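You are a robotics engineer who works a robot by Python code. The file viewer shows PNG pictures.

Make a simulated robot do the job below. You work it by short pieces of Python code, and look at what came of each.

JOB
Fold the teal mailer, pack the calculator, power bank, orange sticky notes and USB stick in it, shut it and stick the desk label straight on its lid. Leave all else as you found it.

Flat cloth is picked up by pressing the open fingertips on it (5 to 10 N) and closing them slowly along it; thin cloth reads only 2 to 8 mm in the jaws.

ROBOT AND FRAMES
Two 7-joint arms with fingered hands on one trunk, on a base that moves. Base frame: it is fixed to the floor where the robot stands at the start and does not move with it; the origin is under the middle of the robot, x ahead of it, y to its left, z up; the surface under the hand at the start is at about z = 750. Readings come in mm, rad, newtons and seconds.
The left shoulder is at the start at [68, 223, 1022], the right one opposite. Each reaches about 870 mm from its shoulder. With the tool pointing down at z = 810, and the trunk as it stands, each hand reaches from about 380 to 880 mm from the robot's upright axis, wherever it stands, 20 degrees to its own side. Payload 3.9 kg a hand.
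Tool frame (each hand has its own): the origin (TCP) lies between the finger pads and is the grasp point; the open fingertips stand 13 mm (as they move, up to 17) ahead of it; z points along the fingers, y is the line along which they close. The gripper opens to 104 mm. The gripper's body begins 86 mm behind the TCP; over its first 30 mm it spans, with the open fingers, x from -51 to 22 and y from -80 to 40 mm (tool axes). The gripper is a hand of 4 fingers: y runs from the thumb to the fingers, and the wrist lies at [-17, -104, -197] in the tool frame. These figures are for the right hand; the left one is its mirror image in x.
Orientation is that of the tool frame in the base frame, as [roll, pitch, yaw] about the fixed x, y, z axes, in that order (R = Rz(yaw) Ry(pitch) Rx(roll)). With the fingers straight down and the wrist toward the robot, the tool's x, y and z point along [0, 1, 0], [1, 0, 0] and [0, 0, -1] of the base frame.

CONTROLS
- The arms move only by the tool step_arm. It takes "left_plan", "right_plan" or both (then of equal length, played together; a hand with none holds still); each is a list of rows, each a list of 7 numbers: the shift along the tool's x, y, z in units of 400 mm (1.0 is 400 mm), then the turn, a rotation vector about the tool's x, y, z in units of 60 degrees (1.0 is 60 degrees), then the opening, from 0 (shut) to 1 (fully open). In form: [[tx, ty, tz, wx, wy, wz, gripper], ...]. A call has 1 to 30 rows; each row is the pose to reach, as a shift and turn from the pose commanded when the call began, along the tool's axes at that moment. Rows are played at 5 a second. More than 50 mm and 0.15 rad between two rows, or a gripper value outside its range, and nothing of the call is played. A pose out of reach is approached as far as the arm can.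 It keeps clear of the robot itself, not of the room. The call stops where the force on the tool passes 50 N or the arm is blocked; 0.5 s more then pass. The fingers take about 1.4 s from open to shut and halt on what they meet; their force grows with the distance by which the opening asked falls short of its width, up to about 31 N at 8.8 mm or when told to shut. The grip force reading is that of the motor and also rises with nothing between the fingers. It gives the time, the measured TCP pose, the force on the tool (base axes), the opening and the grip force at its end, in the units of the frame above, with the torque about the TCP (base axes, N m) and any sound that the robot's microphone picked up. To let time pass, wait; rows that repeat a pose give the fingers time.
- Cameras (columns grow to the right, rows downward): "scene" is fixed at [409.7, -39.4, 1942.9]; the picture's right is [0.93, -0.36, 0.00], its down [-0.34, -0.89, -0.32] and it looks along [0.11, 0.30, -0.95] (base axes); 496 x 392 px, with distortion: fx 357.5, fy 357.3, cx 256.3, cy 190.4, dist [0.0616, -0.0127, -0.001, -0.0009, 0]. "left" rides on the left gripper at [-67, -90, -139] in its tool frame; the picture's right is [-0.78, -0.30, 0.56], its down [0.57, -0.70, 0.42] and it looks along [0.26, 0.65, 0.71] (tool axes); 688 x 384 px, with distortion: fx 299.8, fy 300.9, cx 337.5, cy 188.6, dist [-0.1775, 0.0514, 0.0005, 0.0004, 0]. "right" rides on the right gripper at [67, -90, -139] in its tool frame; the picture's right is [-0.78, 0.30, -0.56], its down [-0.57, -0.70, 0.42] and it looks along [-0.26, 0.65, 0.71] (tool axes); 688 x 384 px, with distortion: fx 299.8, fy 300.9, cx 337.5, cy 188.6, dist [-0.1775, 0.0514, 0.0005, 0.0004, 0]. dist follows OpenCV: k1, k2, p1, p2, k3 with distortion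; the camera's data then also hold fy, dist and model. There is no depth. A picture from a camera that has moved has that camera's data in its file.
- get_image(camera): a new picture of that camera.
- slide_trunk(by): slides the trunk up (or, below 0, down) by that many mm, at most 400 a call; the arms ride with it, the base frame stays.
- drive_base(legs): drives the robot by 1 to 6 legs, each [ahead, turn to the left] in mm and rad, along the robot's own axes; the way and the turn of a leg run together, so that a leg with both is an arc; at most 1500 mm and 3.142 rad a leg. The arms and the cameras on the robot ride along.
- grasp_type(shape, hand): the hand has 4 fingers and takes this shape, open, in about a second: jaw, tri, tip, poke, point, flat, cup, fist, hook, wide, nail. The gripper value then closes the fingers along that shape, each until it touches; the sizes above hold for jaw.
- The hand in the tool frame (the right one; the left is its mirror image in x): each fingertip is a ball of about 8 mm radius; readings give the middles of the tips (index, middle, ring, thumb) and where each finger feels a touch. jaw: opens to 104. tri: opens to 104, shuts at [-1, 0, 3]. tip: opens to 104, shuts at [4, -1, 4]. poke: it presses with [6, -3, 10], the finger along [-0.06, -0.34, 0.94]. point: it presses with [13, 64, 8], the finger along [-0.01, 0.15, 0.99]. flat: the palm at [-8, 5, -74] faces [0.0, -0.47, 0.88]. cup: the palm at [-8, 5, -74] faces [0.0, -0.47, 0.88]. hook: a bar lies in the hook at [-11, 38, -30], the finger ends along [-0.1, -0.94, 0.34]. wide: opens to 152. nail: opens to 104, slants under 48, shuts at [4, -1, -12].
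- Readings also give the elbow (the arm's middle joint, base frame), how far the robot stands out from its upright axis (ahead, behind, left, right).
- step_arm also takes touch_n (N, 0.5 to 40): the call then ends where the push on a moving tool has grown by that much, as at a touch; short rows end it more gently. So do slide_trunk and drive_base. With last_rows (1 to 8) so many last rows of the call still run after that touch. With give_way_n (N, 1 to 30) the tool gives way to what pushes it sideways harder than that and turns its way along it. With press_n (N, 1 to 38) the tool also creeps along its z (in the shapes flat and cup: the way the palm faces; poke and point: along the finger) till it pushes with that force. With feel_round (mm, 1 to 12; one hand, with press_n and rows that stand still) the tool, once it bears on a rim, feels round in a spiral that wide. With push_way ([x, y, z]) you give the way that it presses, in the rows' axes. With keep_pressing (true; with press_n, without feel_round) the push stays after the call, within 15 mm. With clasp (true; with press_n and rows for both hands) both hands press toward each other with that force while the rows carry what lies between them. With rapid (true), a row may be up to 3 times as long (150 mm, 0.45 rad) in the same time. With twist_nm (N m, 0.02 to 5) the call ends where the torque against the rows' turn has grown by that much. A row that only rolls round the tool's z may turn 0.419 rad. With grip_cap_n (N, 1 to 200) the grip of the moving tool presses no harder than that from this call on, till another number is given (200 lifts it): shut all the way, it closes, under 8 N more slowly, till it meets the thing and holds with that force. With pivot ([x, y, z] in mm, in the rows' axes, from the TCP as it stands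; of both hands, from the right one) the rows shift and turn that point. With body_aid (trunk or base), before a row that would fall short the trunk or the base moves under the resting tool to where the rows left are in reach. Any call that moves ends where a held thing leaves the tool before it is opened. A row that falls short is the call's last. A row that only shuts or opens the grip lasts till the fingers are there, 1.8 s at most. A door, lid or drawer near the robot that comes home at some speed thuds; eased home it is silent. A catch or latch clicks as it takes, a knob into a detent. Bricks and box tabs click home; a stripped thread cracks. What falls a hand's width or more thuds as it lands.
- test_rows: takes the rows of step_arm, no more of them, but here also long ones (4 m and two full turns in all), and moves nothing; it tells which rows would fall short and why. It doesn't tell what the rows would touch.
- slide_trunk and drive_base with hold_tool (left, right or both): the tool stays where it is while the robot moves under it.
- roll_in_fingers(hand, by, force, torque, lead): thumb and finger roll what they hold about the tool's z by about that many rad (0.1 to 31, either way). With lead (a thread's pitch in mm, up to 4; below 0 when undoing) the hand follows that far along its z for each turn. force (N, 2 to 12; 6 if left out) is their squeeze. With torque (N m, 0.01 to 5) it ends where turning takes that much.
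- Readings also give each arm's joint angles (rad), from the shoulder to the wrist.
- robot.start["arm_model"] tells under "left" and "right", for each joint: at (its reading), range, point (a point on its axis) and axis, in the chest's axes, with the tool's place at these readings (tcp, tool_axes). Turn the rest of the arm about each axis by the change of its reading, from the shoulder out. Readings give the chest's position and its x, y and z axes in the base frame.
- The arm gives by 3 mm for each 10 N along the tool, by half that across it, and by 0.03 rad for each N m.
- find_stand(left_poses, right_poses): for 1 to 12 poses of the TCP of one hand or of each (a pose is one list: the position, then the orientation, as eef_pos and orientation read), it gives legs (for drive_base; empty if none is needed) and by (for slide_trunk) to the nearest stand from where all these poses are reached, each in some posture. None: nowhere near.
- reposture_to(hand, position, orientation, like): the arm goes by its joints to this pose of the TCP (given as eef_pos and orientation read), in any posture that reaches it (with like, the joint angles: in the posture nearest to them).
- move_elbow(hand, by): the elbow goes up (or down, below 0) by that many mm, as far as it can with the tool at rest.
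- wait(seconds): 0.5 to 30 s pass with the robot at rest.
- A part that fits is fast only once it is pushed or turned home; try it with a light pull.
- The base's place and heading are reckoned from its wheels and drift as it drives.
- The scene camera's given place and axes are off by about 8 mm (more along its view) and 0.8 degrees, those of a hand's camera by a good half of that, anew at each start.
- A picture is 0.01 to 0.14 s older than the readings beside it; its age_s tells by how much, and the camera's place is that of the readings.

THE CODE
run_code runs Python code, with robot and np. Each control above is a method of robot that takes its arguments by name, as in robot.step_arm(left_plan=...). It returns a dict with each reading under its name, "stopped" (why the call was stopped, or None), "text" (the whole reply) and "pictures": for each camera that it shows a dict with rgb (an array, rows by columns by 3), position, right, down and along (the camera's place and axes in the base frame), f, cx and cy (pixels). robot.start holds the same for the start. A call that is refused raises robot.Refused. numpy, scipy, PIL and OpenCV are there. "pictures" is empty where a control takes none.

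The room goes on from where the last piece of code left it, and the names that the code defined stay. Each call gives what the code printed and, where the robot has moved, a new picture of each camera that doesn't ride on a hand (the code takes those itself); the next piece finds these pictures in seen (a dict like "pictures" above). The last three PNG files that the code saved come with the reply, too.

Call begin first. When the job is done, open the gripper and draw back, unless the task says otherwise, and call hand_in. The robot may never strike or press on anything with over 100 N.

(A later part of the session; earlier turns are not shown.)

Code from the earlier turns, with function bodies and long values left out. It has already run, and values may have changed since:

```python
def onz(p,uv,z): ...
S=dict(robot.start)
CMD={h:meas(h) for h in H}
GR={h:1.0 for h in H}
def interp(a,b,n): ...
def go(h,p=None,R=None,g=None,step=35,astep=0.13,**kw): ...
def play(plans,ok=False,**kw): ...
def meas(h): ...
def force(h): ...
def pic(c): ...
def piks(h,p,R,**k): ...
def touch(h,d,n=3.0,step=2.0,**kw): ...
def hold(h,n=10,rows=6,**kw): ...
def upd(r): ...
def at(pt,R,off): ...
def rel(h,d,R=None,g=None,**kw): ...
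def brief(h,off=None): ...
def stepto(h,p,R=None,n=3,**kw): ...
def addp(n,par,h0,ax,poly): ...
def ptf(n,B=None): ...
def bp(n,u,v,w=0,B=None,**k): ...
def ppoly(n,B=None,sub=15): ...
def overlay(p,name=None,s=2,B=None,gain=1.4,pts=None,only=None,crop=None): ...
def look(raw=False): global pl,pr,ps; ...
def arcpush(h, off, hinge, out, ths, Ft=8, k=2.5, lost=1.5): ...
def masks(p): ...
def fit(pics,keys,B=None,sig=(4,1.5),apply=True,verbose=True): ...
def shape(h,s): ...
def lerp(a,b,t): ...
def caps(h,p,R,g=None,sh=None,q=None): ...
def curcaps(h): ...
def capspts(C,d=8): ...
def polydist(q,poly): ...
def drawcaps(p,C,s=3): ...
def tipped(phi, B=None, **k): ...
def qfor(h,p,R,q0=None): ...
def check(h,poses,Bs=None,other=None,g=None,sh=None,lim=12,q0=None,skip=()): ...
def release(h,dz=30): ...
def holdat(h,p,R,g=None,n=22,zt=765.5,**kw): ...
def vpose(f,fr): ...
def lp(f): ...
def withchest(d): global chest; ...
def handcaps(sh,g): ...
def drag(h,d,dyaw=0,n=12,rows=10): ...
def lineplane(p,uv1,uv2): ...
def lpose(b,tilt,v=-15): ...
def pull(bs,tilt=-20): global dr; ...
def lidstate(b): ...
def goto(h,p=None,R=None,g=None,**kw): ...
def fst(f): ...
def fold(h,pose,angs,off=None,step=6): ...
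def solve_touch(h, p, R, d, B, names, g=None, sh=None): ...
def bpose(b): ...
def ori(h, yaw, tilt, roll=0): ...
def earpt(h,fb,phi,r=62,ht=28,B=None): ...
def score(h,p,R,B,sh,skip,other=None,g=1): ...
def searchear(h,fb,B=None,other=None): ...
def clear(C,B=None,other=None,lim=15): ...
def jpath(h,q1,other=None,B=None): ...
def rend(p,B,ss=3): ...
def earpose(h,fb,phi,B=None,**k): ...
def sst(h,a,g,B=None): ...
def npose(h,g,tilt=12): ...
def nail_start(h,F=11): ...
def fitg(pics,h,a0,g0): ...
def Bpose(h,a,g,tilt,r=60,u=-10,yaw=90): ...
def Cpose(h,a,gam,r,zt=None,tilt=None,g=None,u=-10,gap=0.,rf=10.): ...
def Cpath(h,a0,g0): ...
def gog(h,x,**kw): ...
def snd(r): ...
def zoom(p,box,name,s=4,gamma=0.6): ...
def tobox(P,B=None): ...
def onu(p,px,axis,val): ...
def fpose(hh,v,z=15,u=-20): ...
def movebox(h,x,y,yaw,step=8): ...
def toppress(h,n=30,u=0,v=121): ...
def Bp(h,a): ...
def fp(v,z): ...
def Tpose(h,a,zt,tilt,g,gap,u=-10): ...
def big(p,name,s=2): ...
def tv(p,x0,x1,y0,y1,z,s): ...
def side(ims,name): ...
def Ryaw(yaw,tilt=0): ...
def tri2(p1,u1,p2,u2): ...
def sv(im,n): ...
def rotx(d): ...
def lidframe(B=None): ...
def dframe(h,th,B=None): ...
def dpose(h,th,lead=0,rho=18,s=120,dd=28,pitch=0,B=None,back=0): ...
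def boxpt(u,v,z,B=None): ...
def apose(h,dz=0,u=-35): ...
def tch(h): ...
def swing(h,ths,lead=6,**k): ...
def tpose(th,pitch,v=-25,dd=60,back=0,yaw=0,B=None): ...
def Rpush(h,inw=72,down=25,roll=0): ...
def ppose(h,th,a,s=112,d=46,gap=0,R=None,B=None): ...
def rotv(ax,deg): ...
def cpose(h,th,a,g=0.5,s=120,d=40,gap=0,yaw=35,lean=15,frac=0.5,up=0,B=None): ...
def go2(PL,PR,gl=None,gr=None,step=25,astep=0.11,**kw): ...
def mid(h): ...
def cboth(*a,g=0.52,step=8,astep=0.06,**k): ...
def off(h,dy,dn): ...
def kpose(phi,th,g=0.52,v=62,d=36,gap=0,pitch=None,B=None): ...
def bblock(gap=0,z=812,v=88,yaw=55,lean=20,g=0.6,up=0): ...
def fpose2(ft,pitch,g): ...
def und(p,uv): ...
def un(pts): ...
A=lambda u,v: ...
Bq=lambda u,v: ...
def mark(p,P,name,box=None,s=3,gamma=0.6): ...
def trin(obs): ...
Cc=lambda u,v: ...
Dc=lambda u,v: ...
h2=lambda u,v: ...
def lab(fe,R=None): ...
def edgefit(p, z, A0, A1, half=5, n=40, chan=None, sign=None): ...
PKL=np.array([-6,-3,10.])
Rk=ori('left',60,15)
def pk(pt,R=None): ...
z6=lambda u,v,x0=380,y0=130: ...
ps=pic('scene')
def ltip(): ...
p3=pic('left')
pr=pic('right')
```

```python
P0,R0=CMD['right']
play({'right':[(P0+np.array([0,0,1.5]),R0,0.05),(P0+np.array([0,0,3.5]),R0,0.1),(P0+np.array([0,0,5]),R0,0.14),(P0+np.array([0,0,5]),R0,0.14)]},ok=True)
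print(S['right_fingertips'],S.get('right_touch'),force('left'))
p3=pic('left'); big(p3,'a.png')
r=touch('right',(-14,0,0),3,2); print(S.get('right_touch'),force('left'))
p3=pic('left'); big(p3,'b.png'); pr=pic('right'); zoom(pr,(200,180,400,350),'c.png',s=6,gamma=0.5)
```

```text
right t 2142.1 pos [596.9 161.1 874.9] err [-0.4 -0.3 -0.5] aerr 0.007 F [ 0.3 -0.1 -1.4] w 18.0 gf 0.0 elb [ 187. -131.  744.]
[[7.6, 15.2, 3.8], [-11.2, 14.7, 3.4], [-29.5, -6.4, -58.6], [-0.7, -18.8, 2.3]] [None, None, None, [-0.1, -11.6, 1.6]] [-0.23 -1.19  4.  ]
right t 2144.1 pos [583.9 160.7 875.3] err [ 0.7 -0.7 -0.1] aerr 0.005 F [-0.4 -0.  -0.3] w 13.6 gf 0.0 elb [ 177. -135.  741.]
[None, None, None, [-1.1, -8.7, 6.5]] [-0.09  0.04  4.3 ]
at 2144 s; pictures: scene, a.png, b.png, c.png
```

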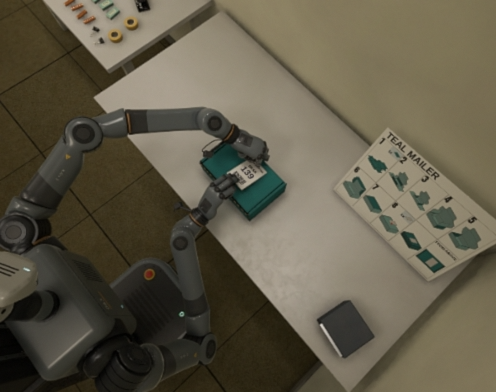

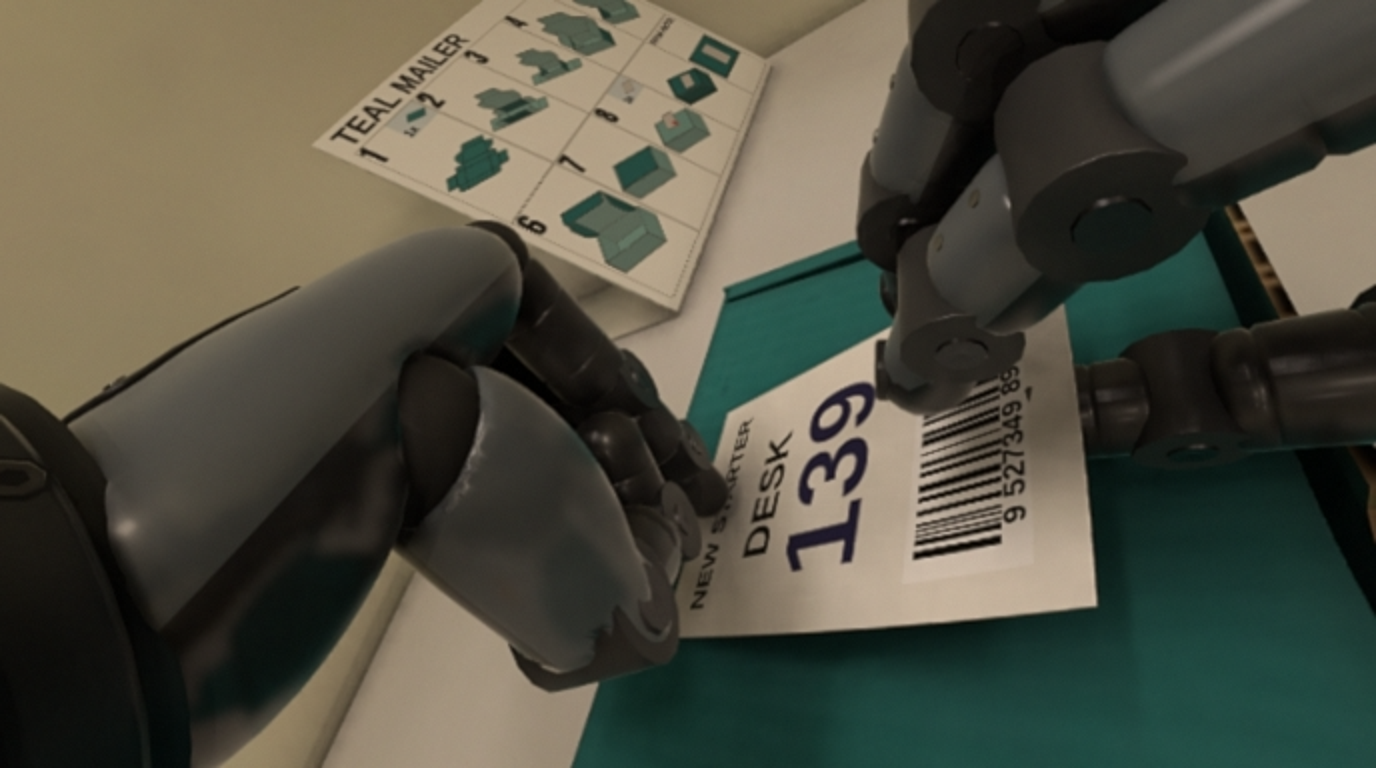

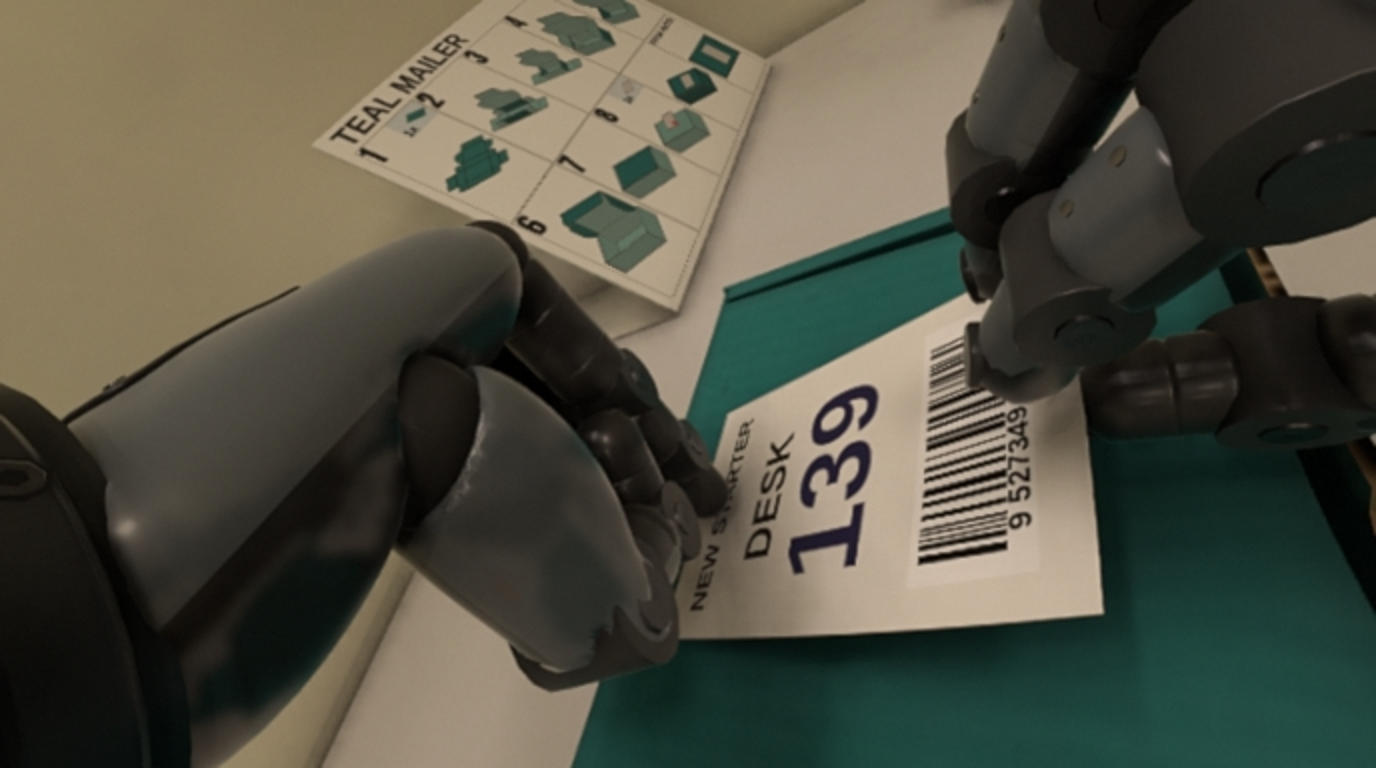

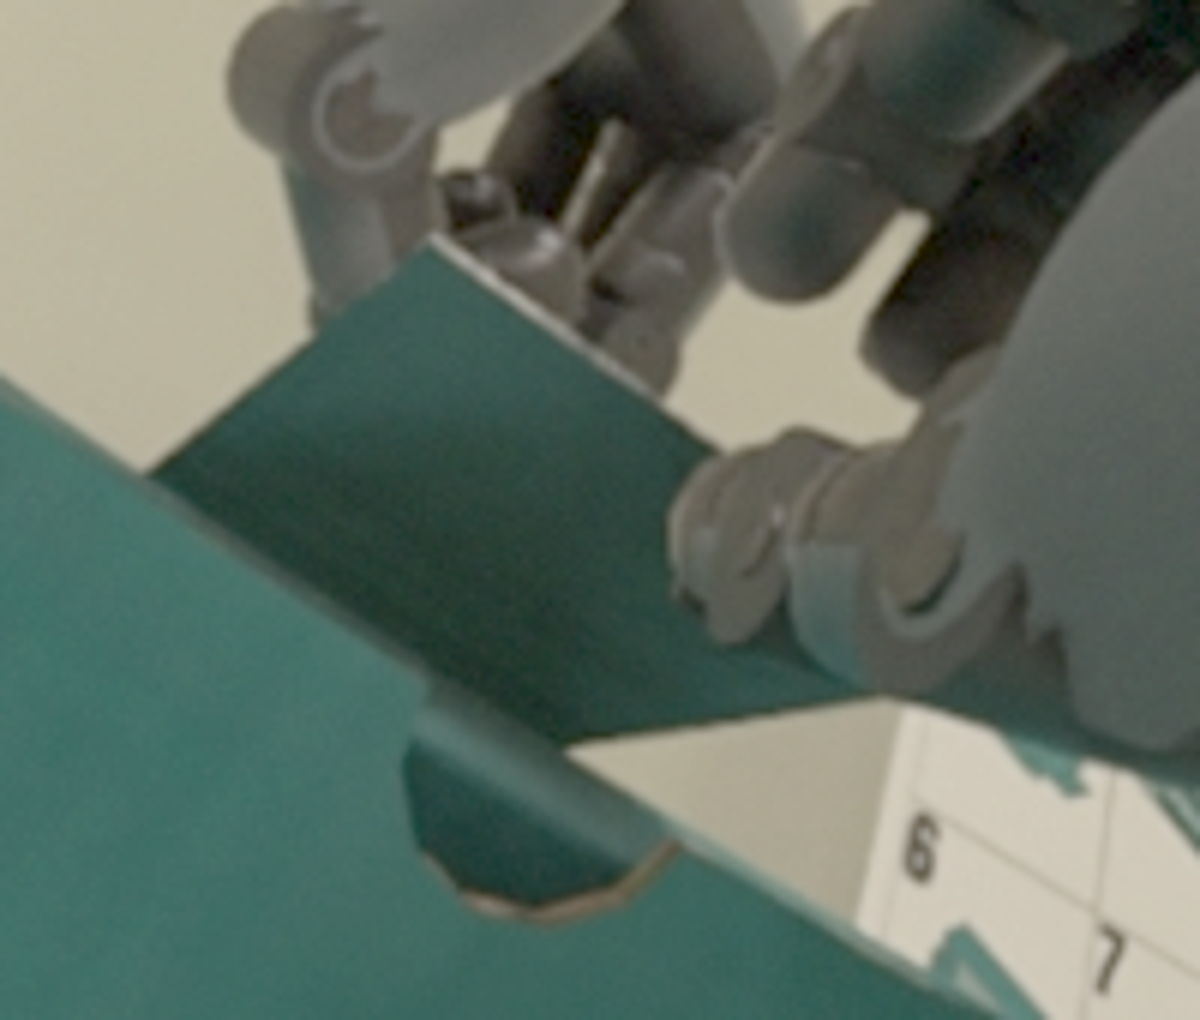

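```python
r=touch('right',(-16,0,0),3,1.5); print(S.get('right_touch'),force('left'))
p3=pic('left'); big(p3,'a.png')
r=touch('right',(-30,0,12),3,5); print(S.get('right_touch'),force('left'))
p3=pic('left'); big(p3,'b.png'); pr=pic('right'); zoom(pr,(150,200,380,370),'c.png',s=6,gamma=0.5)
```

```text
right t 2146.7 pos [567.4 162.3 874.1] err [ 0.1  0.9 -1.3] aerr 0.005 F [ 0.6 -0.4  0.1] w 13.7 gf 0.1 elb [ 168. -138.  736.]
None [0.26 0.12 0.  ]
right t 2148.6 pos [536.8 161.  886.8] err [-0.5 -0.4 -0.6] aerr 0.008 F [ 0.2 -0.1  0.1] w 13.7 gf 0.0 elb [ 155. -144.  733.]
None [ 0.66 -0.25  0.4 ]
at 2149 s; pictures: scene, a.png, b.png, c.png
```

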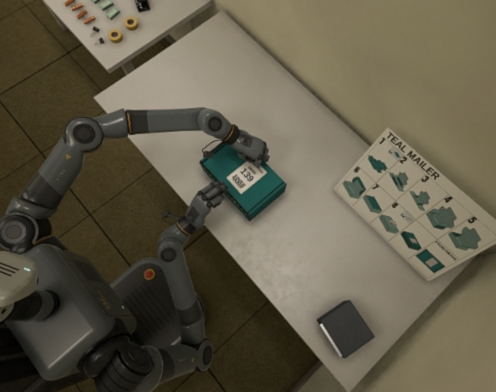

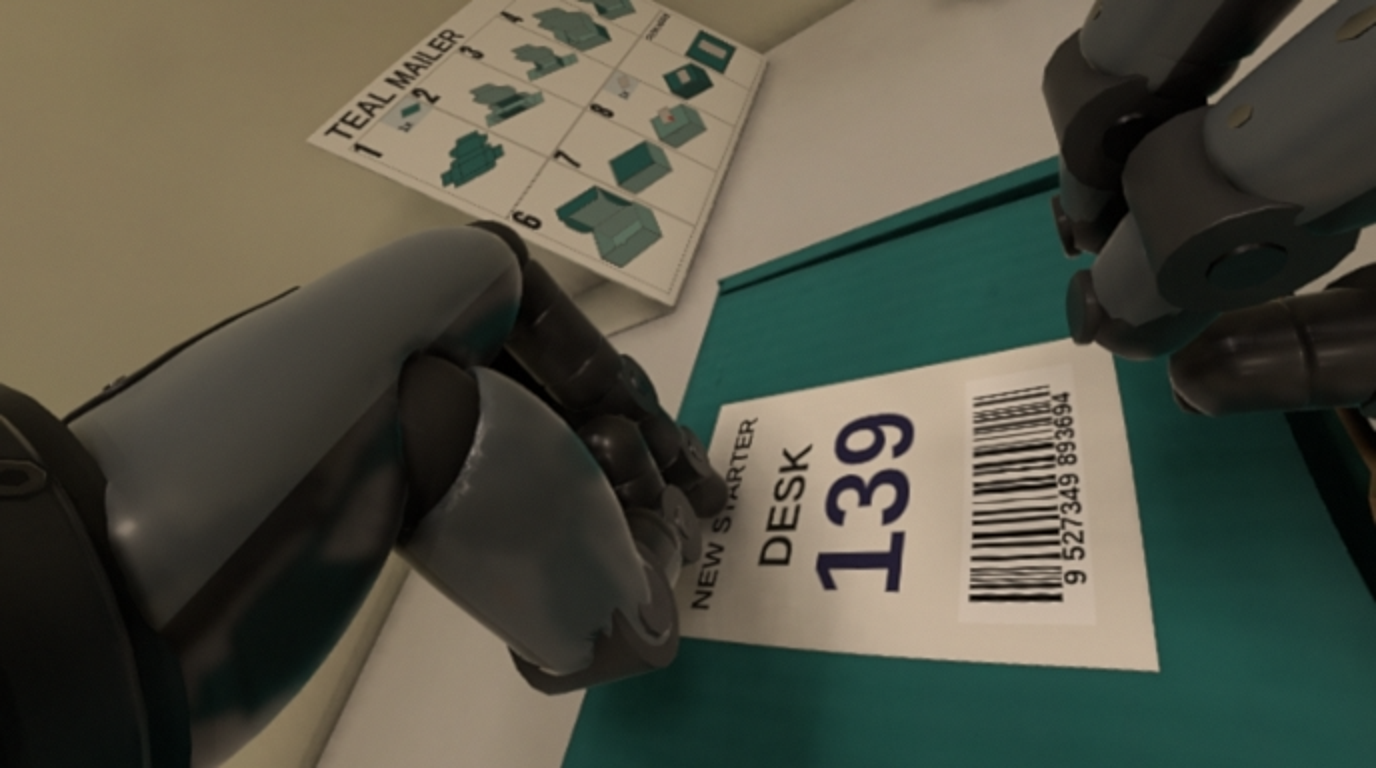

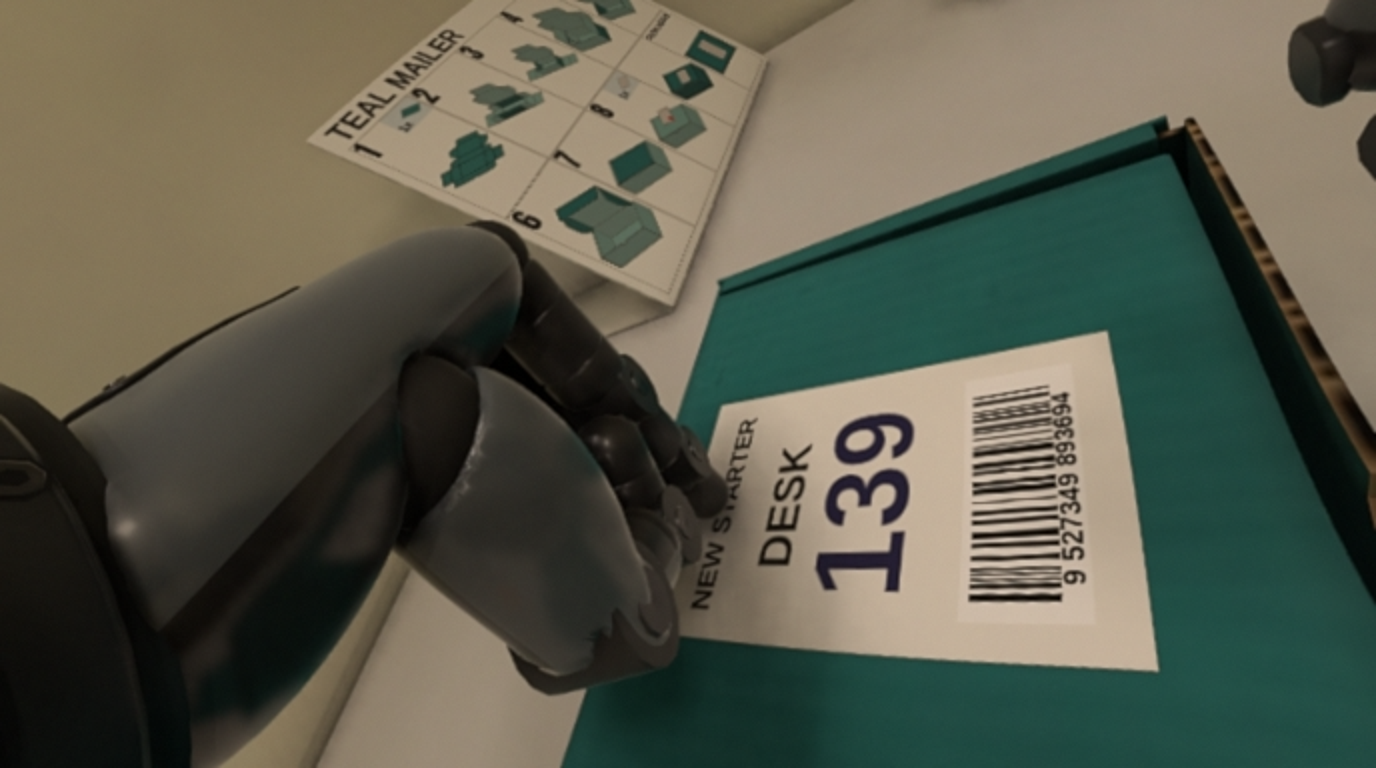

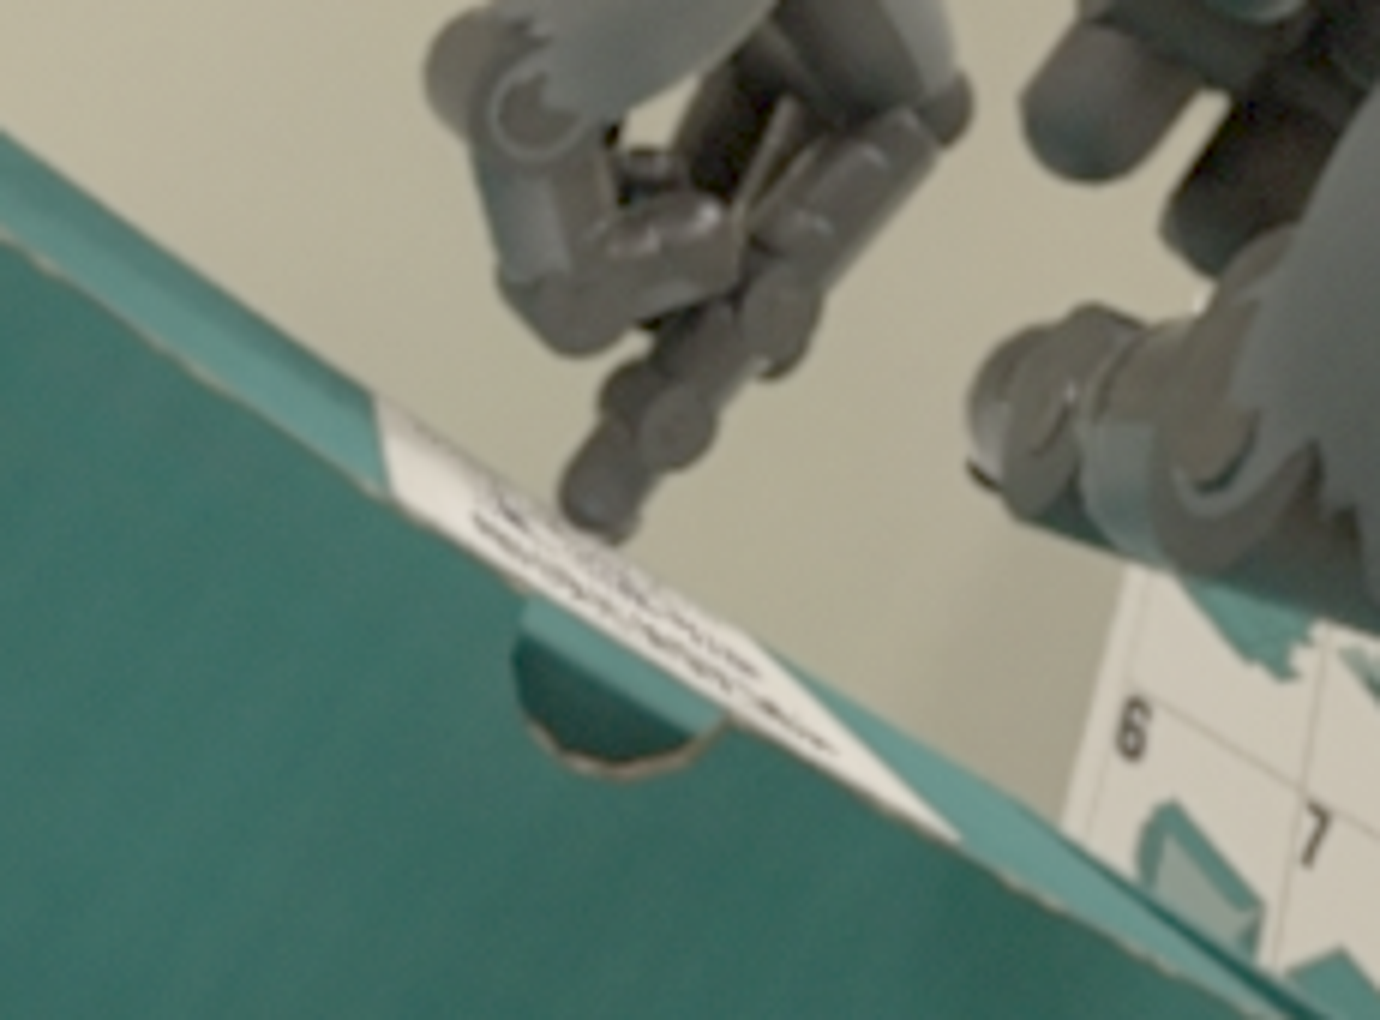

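```python
go('right',(490,90,915),Ryaw(0,70),step=20)
def tap(x,y,z0,n=6.0):
    p,R=CMD['left']; pa,_=pk((x,y,z0+5))
    play({'left':[(np.array([p[0],p[1],max(pa[2],p[2]+4)]),Rk,GR['left']),(np.array([p[0],p[1],max(pa[2],p[2]+4)])+[0,0,1],Rk,GR['left'])]+[(x_[0],Rk,GR['left']) for x_ in interp((np.array([p[0],p[1],max(pa[2],p[2]+4)+1]),Rk,1),(pa,Rk,1),3)]},verbose=False)
    import io,contextlib
    with contextlib.redirect_stdout(io.StringIO()):
        r=touch('left',(0,0,-16),3.0,2.0)
    for i in range(4):
        f=force('left')[2]
        if f>n-0.8: break
        go('left',CMD['left'][0]+[0,0,-min(2.5,max(0.8,(n-f)*0.45))],verbose=False)
    upd(robot.wait(seconds=0.5))
    print((x,y),ltip(),force('left').round(1),bool(r['stopped']))
    return ltip()[2]
z=837
for x,ys in ((691,(161,135,187)),(676,(187,161,135))):
    for y in ys: z=tap(x,y,z)
p3=pic('left'); big(p3,'a.png')
```

```text
right t 2150.3 pos [490.8  89.6 913.4] err [ 0.8 -0.4 -1.6] aerr 0.002 F [-0.1  0.1  0.5] w 14.8 gf 0.1 elb [-26. -24. 718.]
(691, 161) [691.3 160.9 832.9] [-0.1 -0.1  5.7] True
(691, 135) [691.  136.1 832.6] [-0.1  0.5  5.1] True
(691, 187) [690.3 184.3 833.9] [ 0.9 -0.4  5.4] True
(676, 187) [675.7 188.8 833.1] [-0.6  0.7  4.9] True
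(676, 161) [676.5 160.9 832.8] [-1.3  1.4  6. ] True
(676, 135) [676.8 133.8 832.5] [0.7 0.8 5. ] True
at 2179 s; pictures: scene, a.png
```

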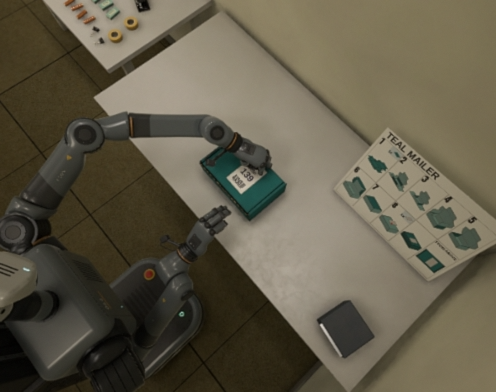

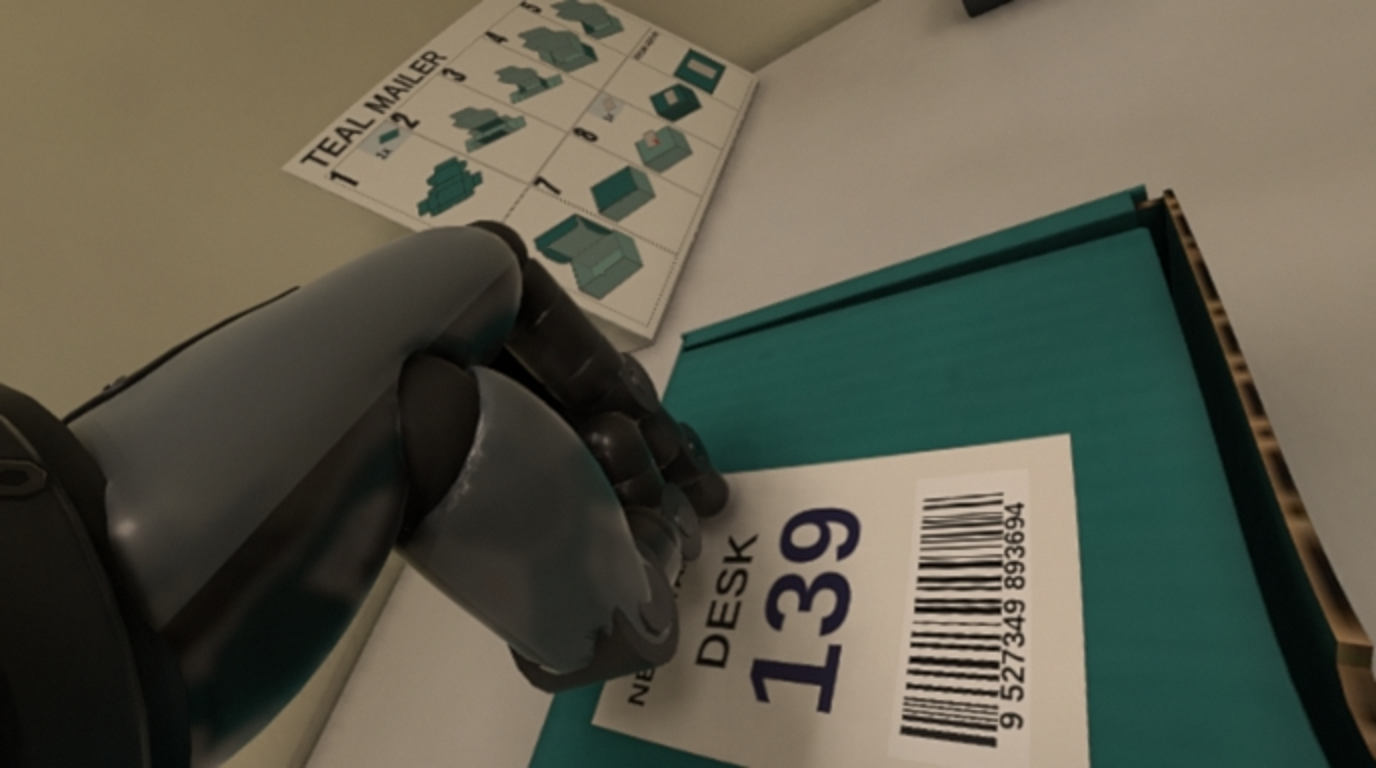

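```python
print(S['right_joint angles'])
for p,R in ((pk((592,135,830))),(pk((592,187,830)))):
    q,e=qfor('left',p,R); print(clear(caps('left',p,R,1.0,'poke',q),None,curcaps('right'),30)[:8])
for x,ys in ((661,(135,161,187)),(646,(187,161,135)),(631,(135,161,187)),(617,(187,161,135)),(604,(135,161,187)),(592,(187,161,135))):
    for y in ys: z=tap(x,y,z)
go('left',CMD['left'][0]+[0,0,12],step=4)
go('left',*pk((690,240,920)),step=25)
p3=pic('left'); big(p3,'a.png'); pr=pic('right'); big(pr,'b.png')
```

```text
[-0.372, -0.113, -0.401, 2.51, 2.602, 0.337, -2.911]
[(-3, 'index2', 'lid'), (8, 'index1', 'lid'), (17, 'thumb1', 'lid'), (18, 'thumb2', 'lid'), (25, 'thumb1', 'tuck'), (26, 'index2', 'tuck'), (27, 'thumb2', 'tuck'), (28, 'thumb0', 'lid')]
[(-3, 'index2', 'lid'), (8, 'index1', 'lid'), (17, 'thumb1', 'lid'), (18, 'thumb2', 'lid'), (25, 'thumb1', 'tuck'), (26, 'index2', 'tuck'), (27, 'thumb2', 'tuck'), (28, 'thumb0', 'lid')]
(661, 135) [660.4 134.9 831.5] [1.4 0.6 5.5] True
(661, 161) [661.4 160.8 832.5] [ 0.6 -0.4  5.1] True
(661, 187) [661.1 188.1 832.8] [ 0.7 -0.3  4.8] True
(646, 187) [645.6 188.8 832.8] [0.2 0.2 7. ] True
(646, 161) [647.1 158.3 831.9] [ 0.9 -0.9  5.4] True
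(646, 135) [646.4 136.3 832.3] [ 0.9 -0.4  5.9] True
(631, 135) [631.3 135.1 831.2] [-0.4  1.8  6.8] True
(631, 161) [632.3 160.4 831.5] [0.3 0.7 6.5] True
(631, 187) [630.6 187.6 831.3] [-0.4  0.1  6.4] True
(617, 187) [616.9 186.4 830.5] [-0.6  0.2  4.5] True
(617, 161) [617.  163.  831.6] [0.3 0.8 7.3] True
(617, 135) [616.1 133.3 831.6] [-1.4  1.3  5.5] True
(604, 135) [605.2 132.7 829.9] [ 1.7 -1.3  5.7] True
(604, 161) [603.6 160.4 830.1] [ 0.9 -1.   4.3] True
(604, 187) [604.5 186.8 830.8] [0.2 1.1 6.3] True
(592, 187) [591.5 187.5 830.2] [0.1 0.2 6.2] True
(592, 161) [593.7 160.5 830.9] [-0.9  0.2  6.2] True
(592, 135) [590.7 136.3 831.5] [-0.2  0.5  4.6] True
left t 2265.3 pos [595.3 138.9 849.7] err [-0.6 -0.6 -1.8] aerr 0.002 F [ 0.5 -0.4 -0.5] w 0.0 gf 0.0 elb [ 301.  517. 1104.]
left t 2267.1 pos [696.  241.2 928.9] err [ 0.6 -1.5 -1.5] aerr 0.002 F [ 0.   0.4 -0.3] w 0.0 gf 0.1 elb [ 312.  508. 1096.]
at 2267 s; pictures: scene, a.png, b.png
```

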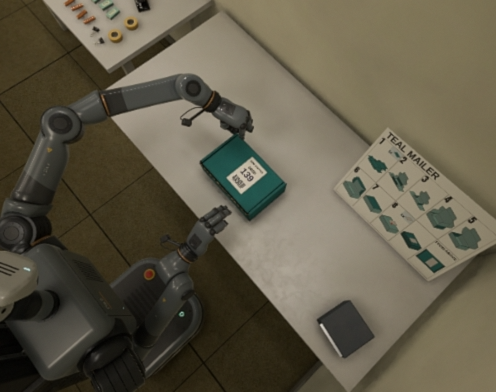

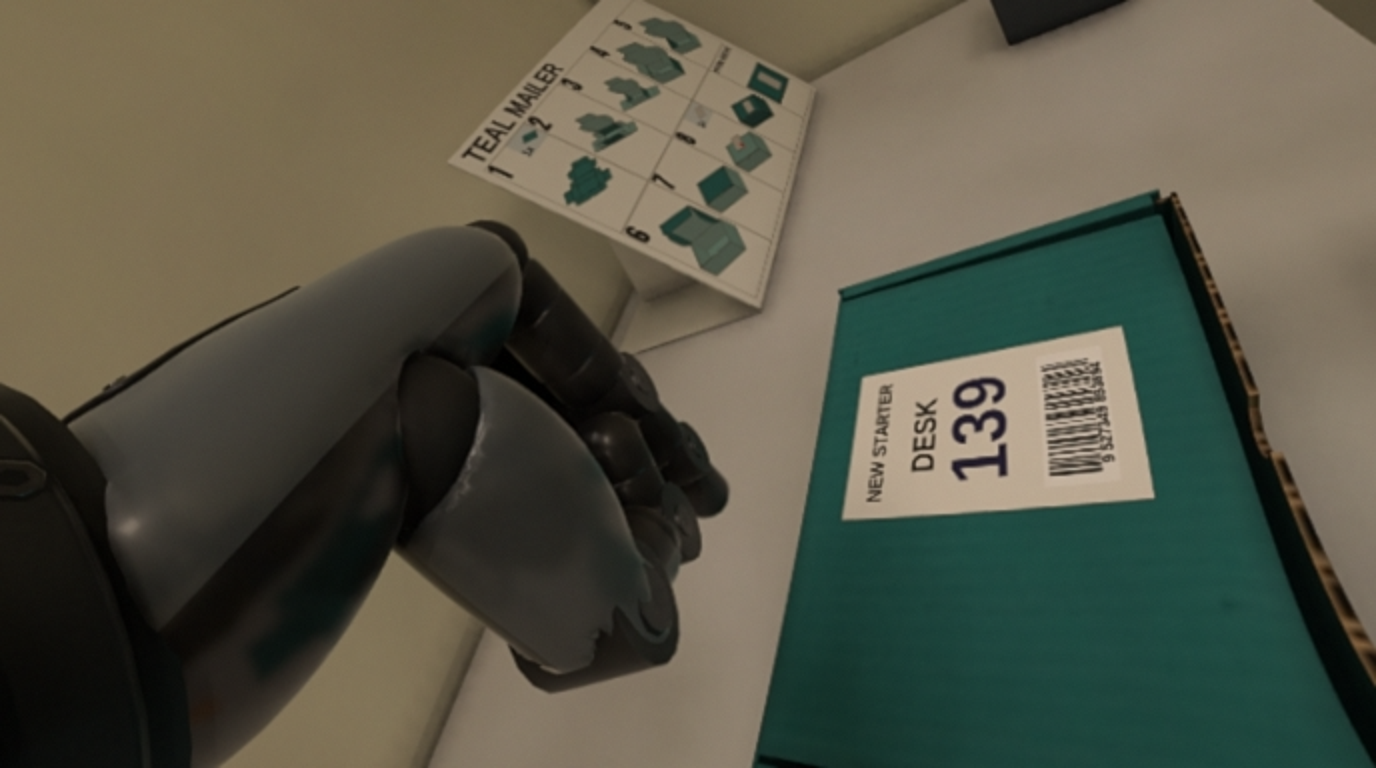

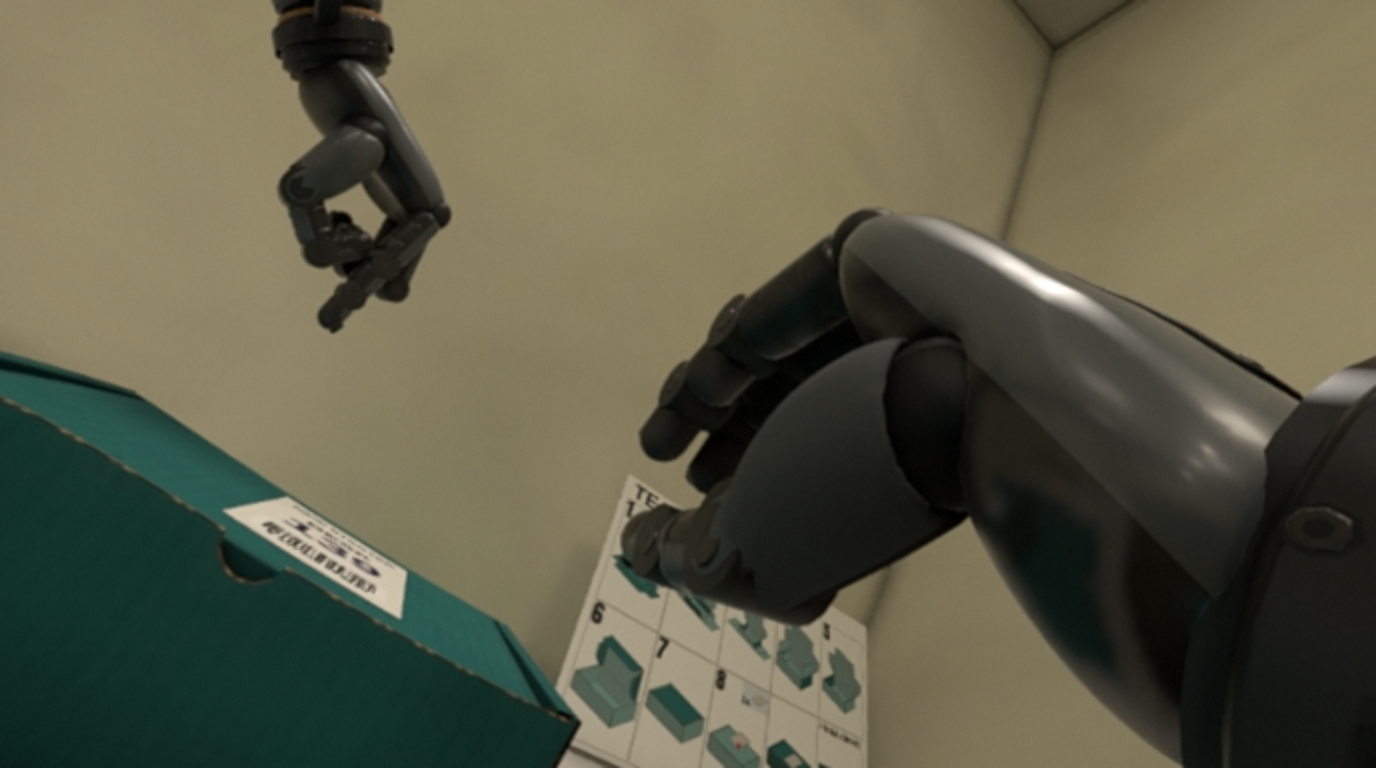

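```python
go('left',(660,290,1000),ori('left',50,6),step=25)
p2=pic('left'); big(p2,'b.png')
zl=832
print('far',edgefit(p2,zl,(700,193),(700,127),half=4))
print('near',edgefit(p2,zl,(585,193),(585,127),half=4))
print('left',edgefit(p2,zl,(590,199),(694,199),half=4))
print('right',edgefit(p2,zl,(590,122),(694,122),half=4))
print('hinge',edgefit(p2,zl,(718,280),(718,75)))
print('lid front',edgefit(p2,830,(557.5,285),(557.5,80),half=3,chan=(0,1,0)))
print('lid left',edgefit(p2,831,(570,294),(710,294),half=2,chan=(0,1,0),sign=-1))
sv(tv(p2,530,750,40,320,832,4),'a.png')
ps=pic('scene'); zoom(ps,(325,120,496,290),'c.png',s=7,gamma=0.9)
```

```text
left t 2268.4 pos [660.6 292.1 997.7] err [ 0.6  2.1 -2.3] aerr 0.007 F [-0.4  0.5  0. ] w 0.0 gf 0.0 elb [ 273.  517. 1159.]
far (np.float64(-0.79), array([698.7, 160. , 832. ]), 0.12)
near (np.float64(-0.6), array([583.9, 160.8, 832. ]), 0.1)
left (np.float64(-0.78), array([642. , 202.2, 832. ]), 0.11)
right (np.float64(-0.54), array([643.5, 125.4, 832. ]), 0.14)
hinge (np.float64(-0.33), array([718.4, 177.5, 832. ]), 0.11)
lid front (np.float64(-0.12), array([557.5, 182.5, 830. ]), 0.12)
lid left (np.float64(-0.19), array([640. , 295.6, 831. ]), 0.07)
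at 2268 s; pictures: scene, b.png, a.png, c.png
```

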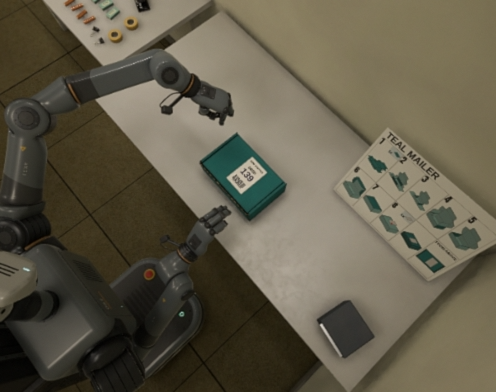

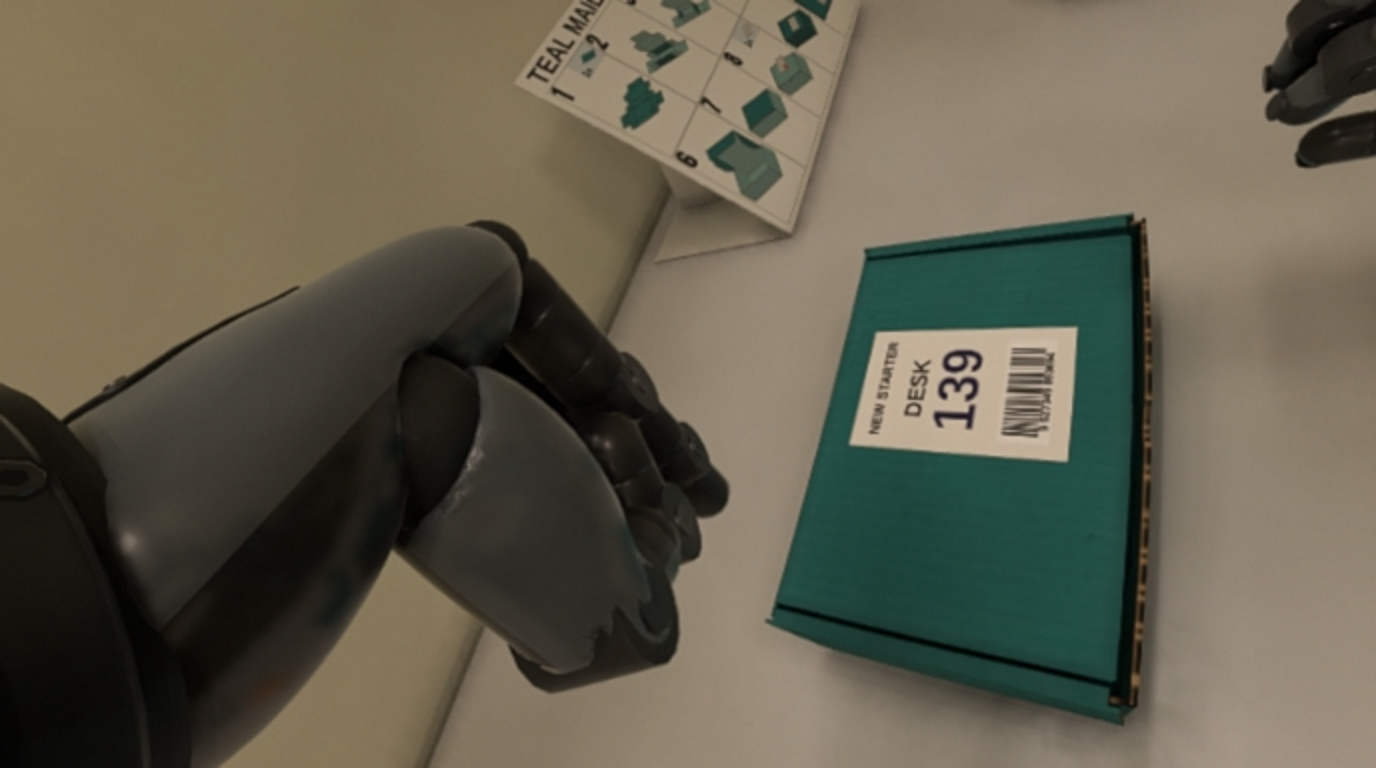

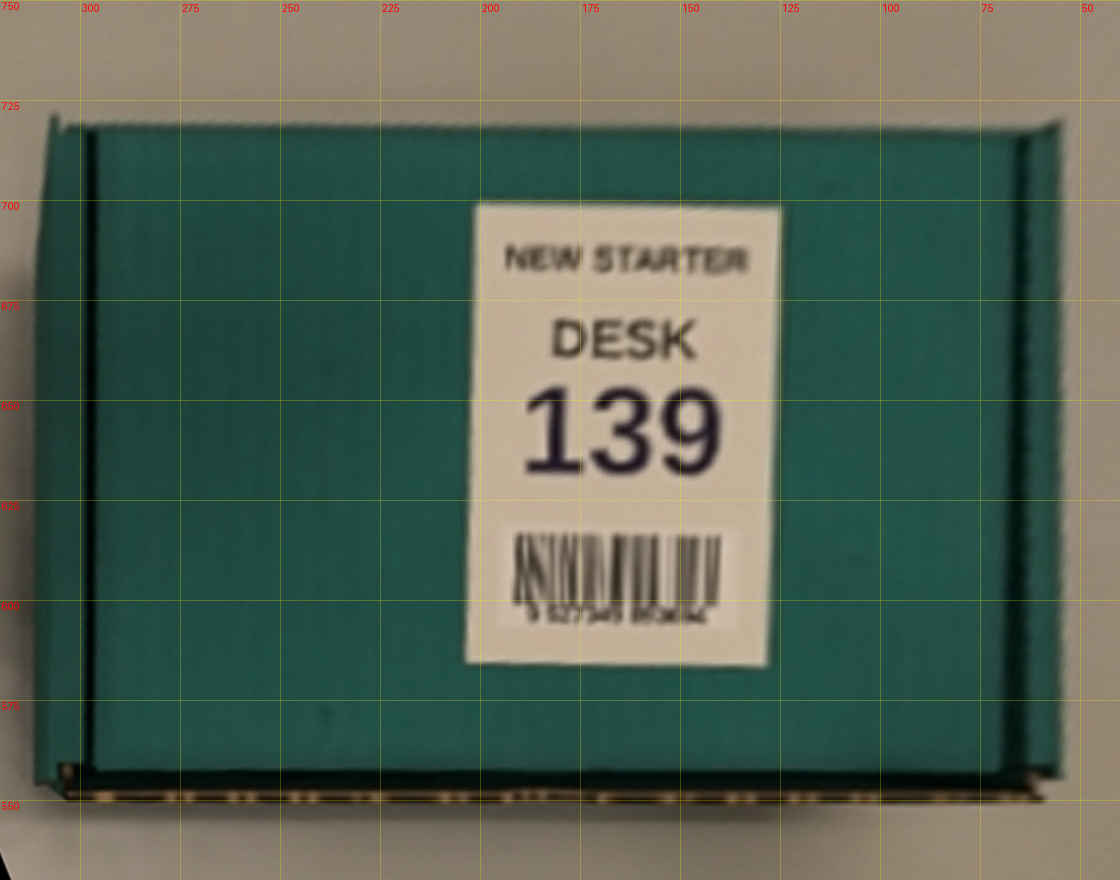

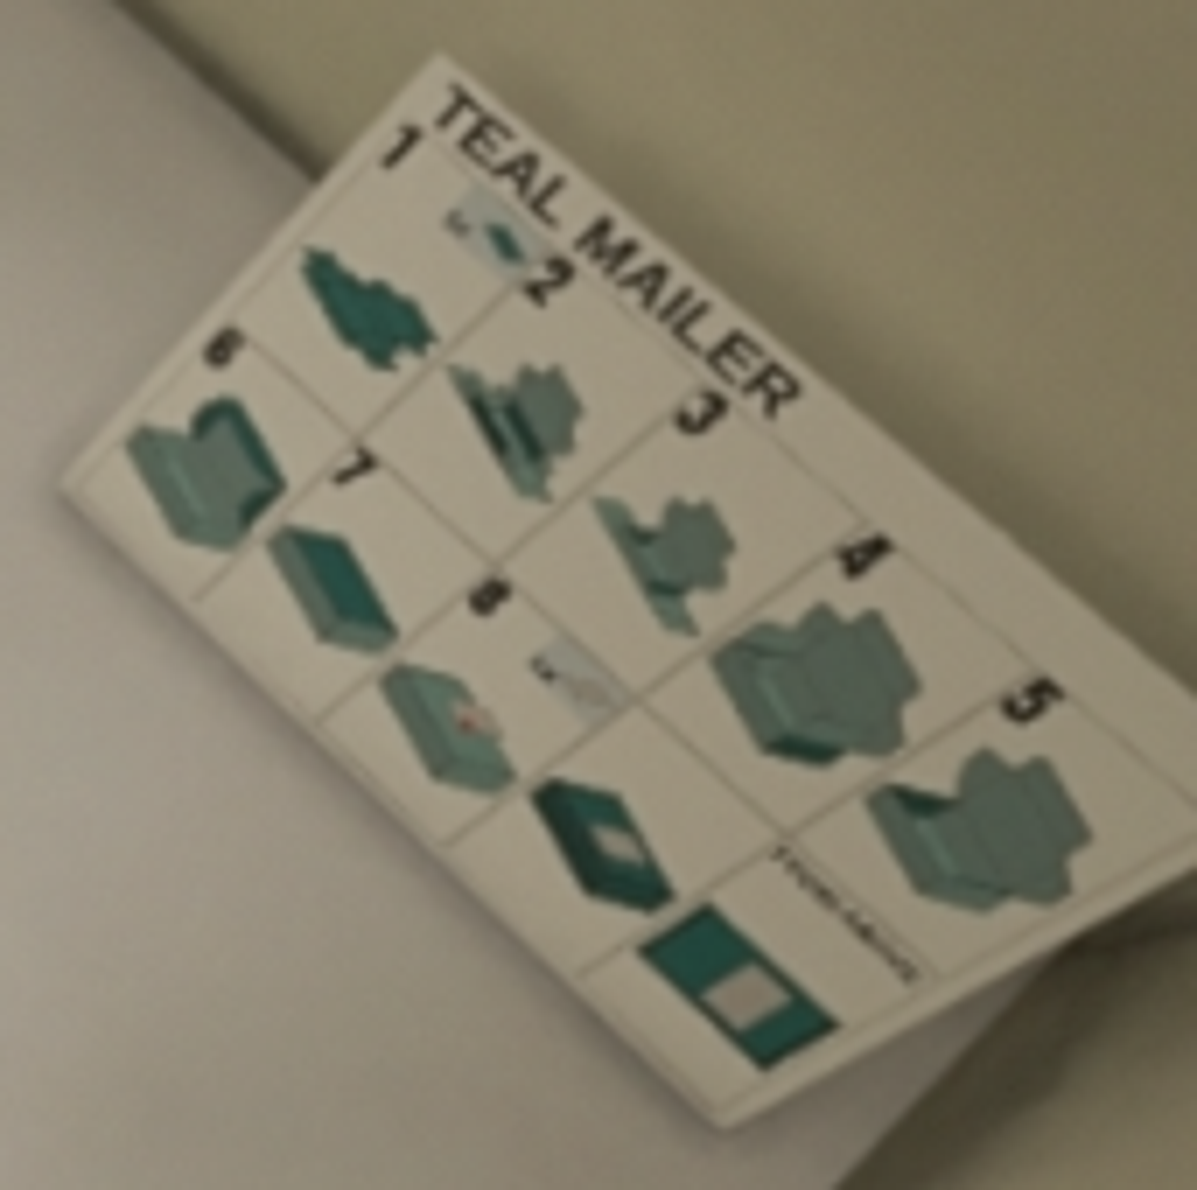

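```python
go('left',*pk((692,195,900)),step=25)
go('left',*pk((692,195,842)),step=12)
z=833
for x,y in ((693,196),(693,131),(684,163),(663,163),(642,163),(621,163),(600,163),(590,197),(590,132)):
    z=tap(x,y,z,n=8.3)
go('left',CMD['left'][0]+[0,0,12],step=4)
go('left',*pk((660,240,920)),step=25)
go('left',(660,290,1000),ori('left',50,6),step=25)
p2=pic('left'); big(p2,'b.png')
print('far',edgefit(p2,zl,(700,193),(700,127),half=4))
print('near',edgefit(p2,zl,(585,193),(585,127),half=4))
print('left',edgefit(p2,zl,(590,201),(694,201),half=4))
print('right',edgefit(p2,zl,(590,125),(694,125),half=4))
print('hinge',edgefit(p2,zl,(718,280),(718,75)))
print('lid front',edgefit(p2,830,(557.5,285),(557.5,80),half=3,chan=(0,1,0)))
sv(tv(p2,530,750,40,320,832,4),'a.png')
```

```text
left t 2270.1 pos [697.  196.1 907.7] err [-0.3 -1.6 -2.7] aerr 0.007 F [-0.1  0.  -0.5] w 0.0 gf 0.0 elb [ 327.  483. 1087.]
left t 2271.4 pos [697.6 196.3 850.8] err [ 0.3 -1.4 -1.6] aerr 0.006 F [0.9 0.4 0. ] w 0.0 gf 0.1 elb [ 328.  488. 1056.]
(693, 196) [693.  195.1 832. ] [1.5 2.4 9.8] True
(693, 131) [693.5 130.1 833.1] [ 1.3 -1.   7.1] True
(684, 163) [681.2 164.5 834.7] [-0.8  1.5  8.7] True
(663, 163) [662.1 162.8 831.2] [-0.8  0.3  8.8] True
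(642, 163) [640.9 162.2 830.4] [1.4 0.6 6. ] True
(621, 163) [621.5 163.5 830.5] [0.6 0.7 7.4] True
(600, 163) [599.6 162.3 830.7] [-0.5 -0.3  6.2] True
(590, 197) [590.3 196.3 829.4] [ 2.7 -2.1  7.8] True
(590, 132) [590.5 132.2 830.7] [0.4 1.7 7.7] True
left t 2318.5 pos [596.2 134.7 847.6] err [ 1.3 -0.4 -1.2] aerr 0.003 F [-0.4  0.6  0.3] w 0.0 gf 0.0 elb [ 307.  513. 1100.]
left t 2320.4 pos [666.2 244.2 929.8] err [ 0.9  1.4 -0.6] aerr 0.003 F [0.2 0.8 0.7] w 0.0 gf 0.2 elb [ 292.  531. 1098.]
left t 2321.6 pos [661.5 288.4 999.3] err [ 1.5 -1.6 -0.7] aerr 0.007 F [ 0.3 -0.3 -1.1] w 0.0 gf 0.0 elb [ 273.  523. 1150.]
far (np.float64(-0.6), array([697.5, 160.2, 832. ]), 0.12)
near (np.float64(-0.82), array([583.2, 160.8, 832. ]), 0.1)
left (np.float64(-1.43), array([642. , 201.2, 832. ]), 0.12)
right (np.float64(-1.87), array([642.5, 125.3, 832. ]), 0.14)
hinge (np.float64(-0.26), array([717.2, 176.1, 832. ]), 0.12)
lid front (np.float64(-0.3), array([556.9, 182.5, 830. ]), 0.16)
at 2322 s; pictures: scene, b.png, a.png
```

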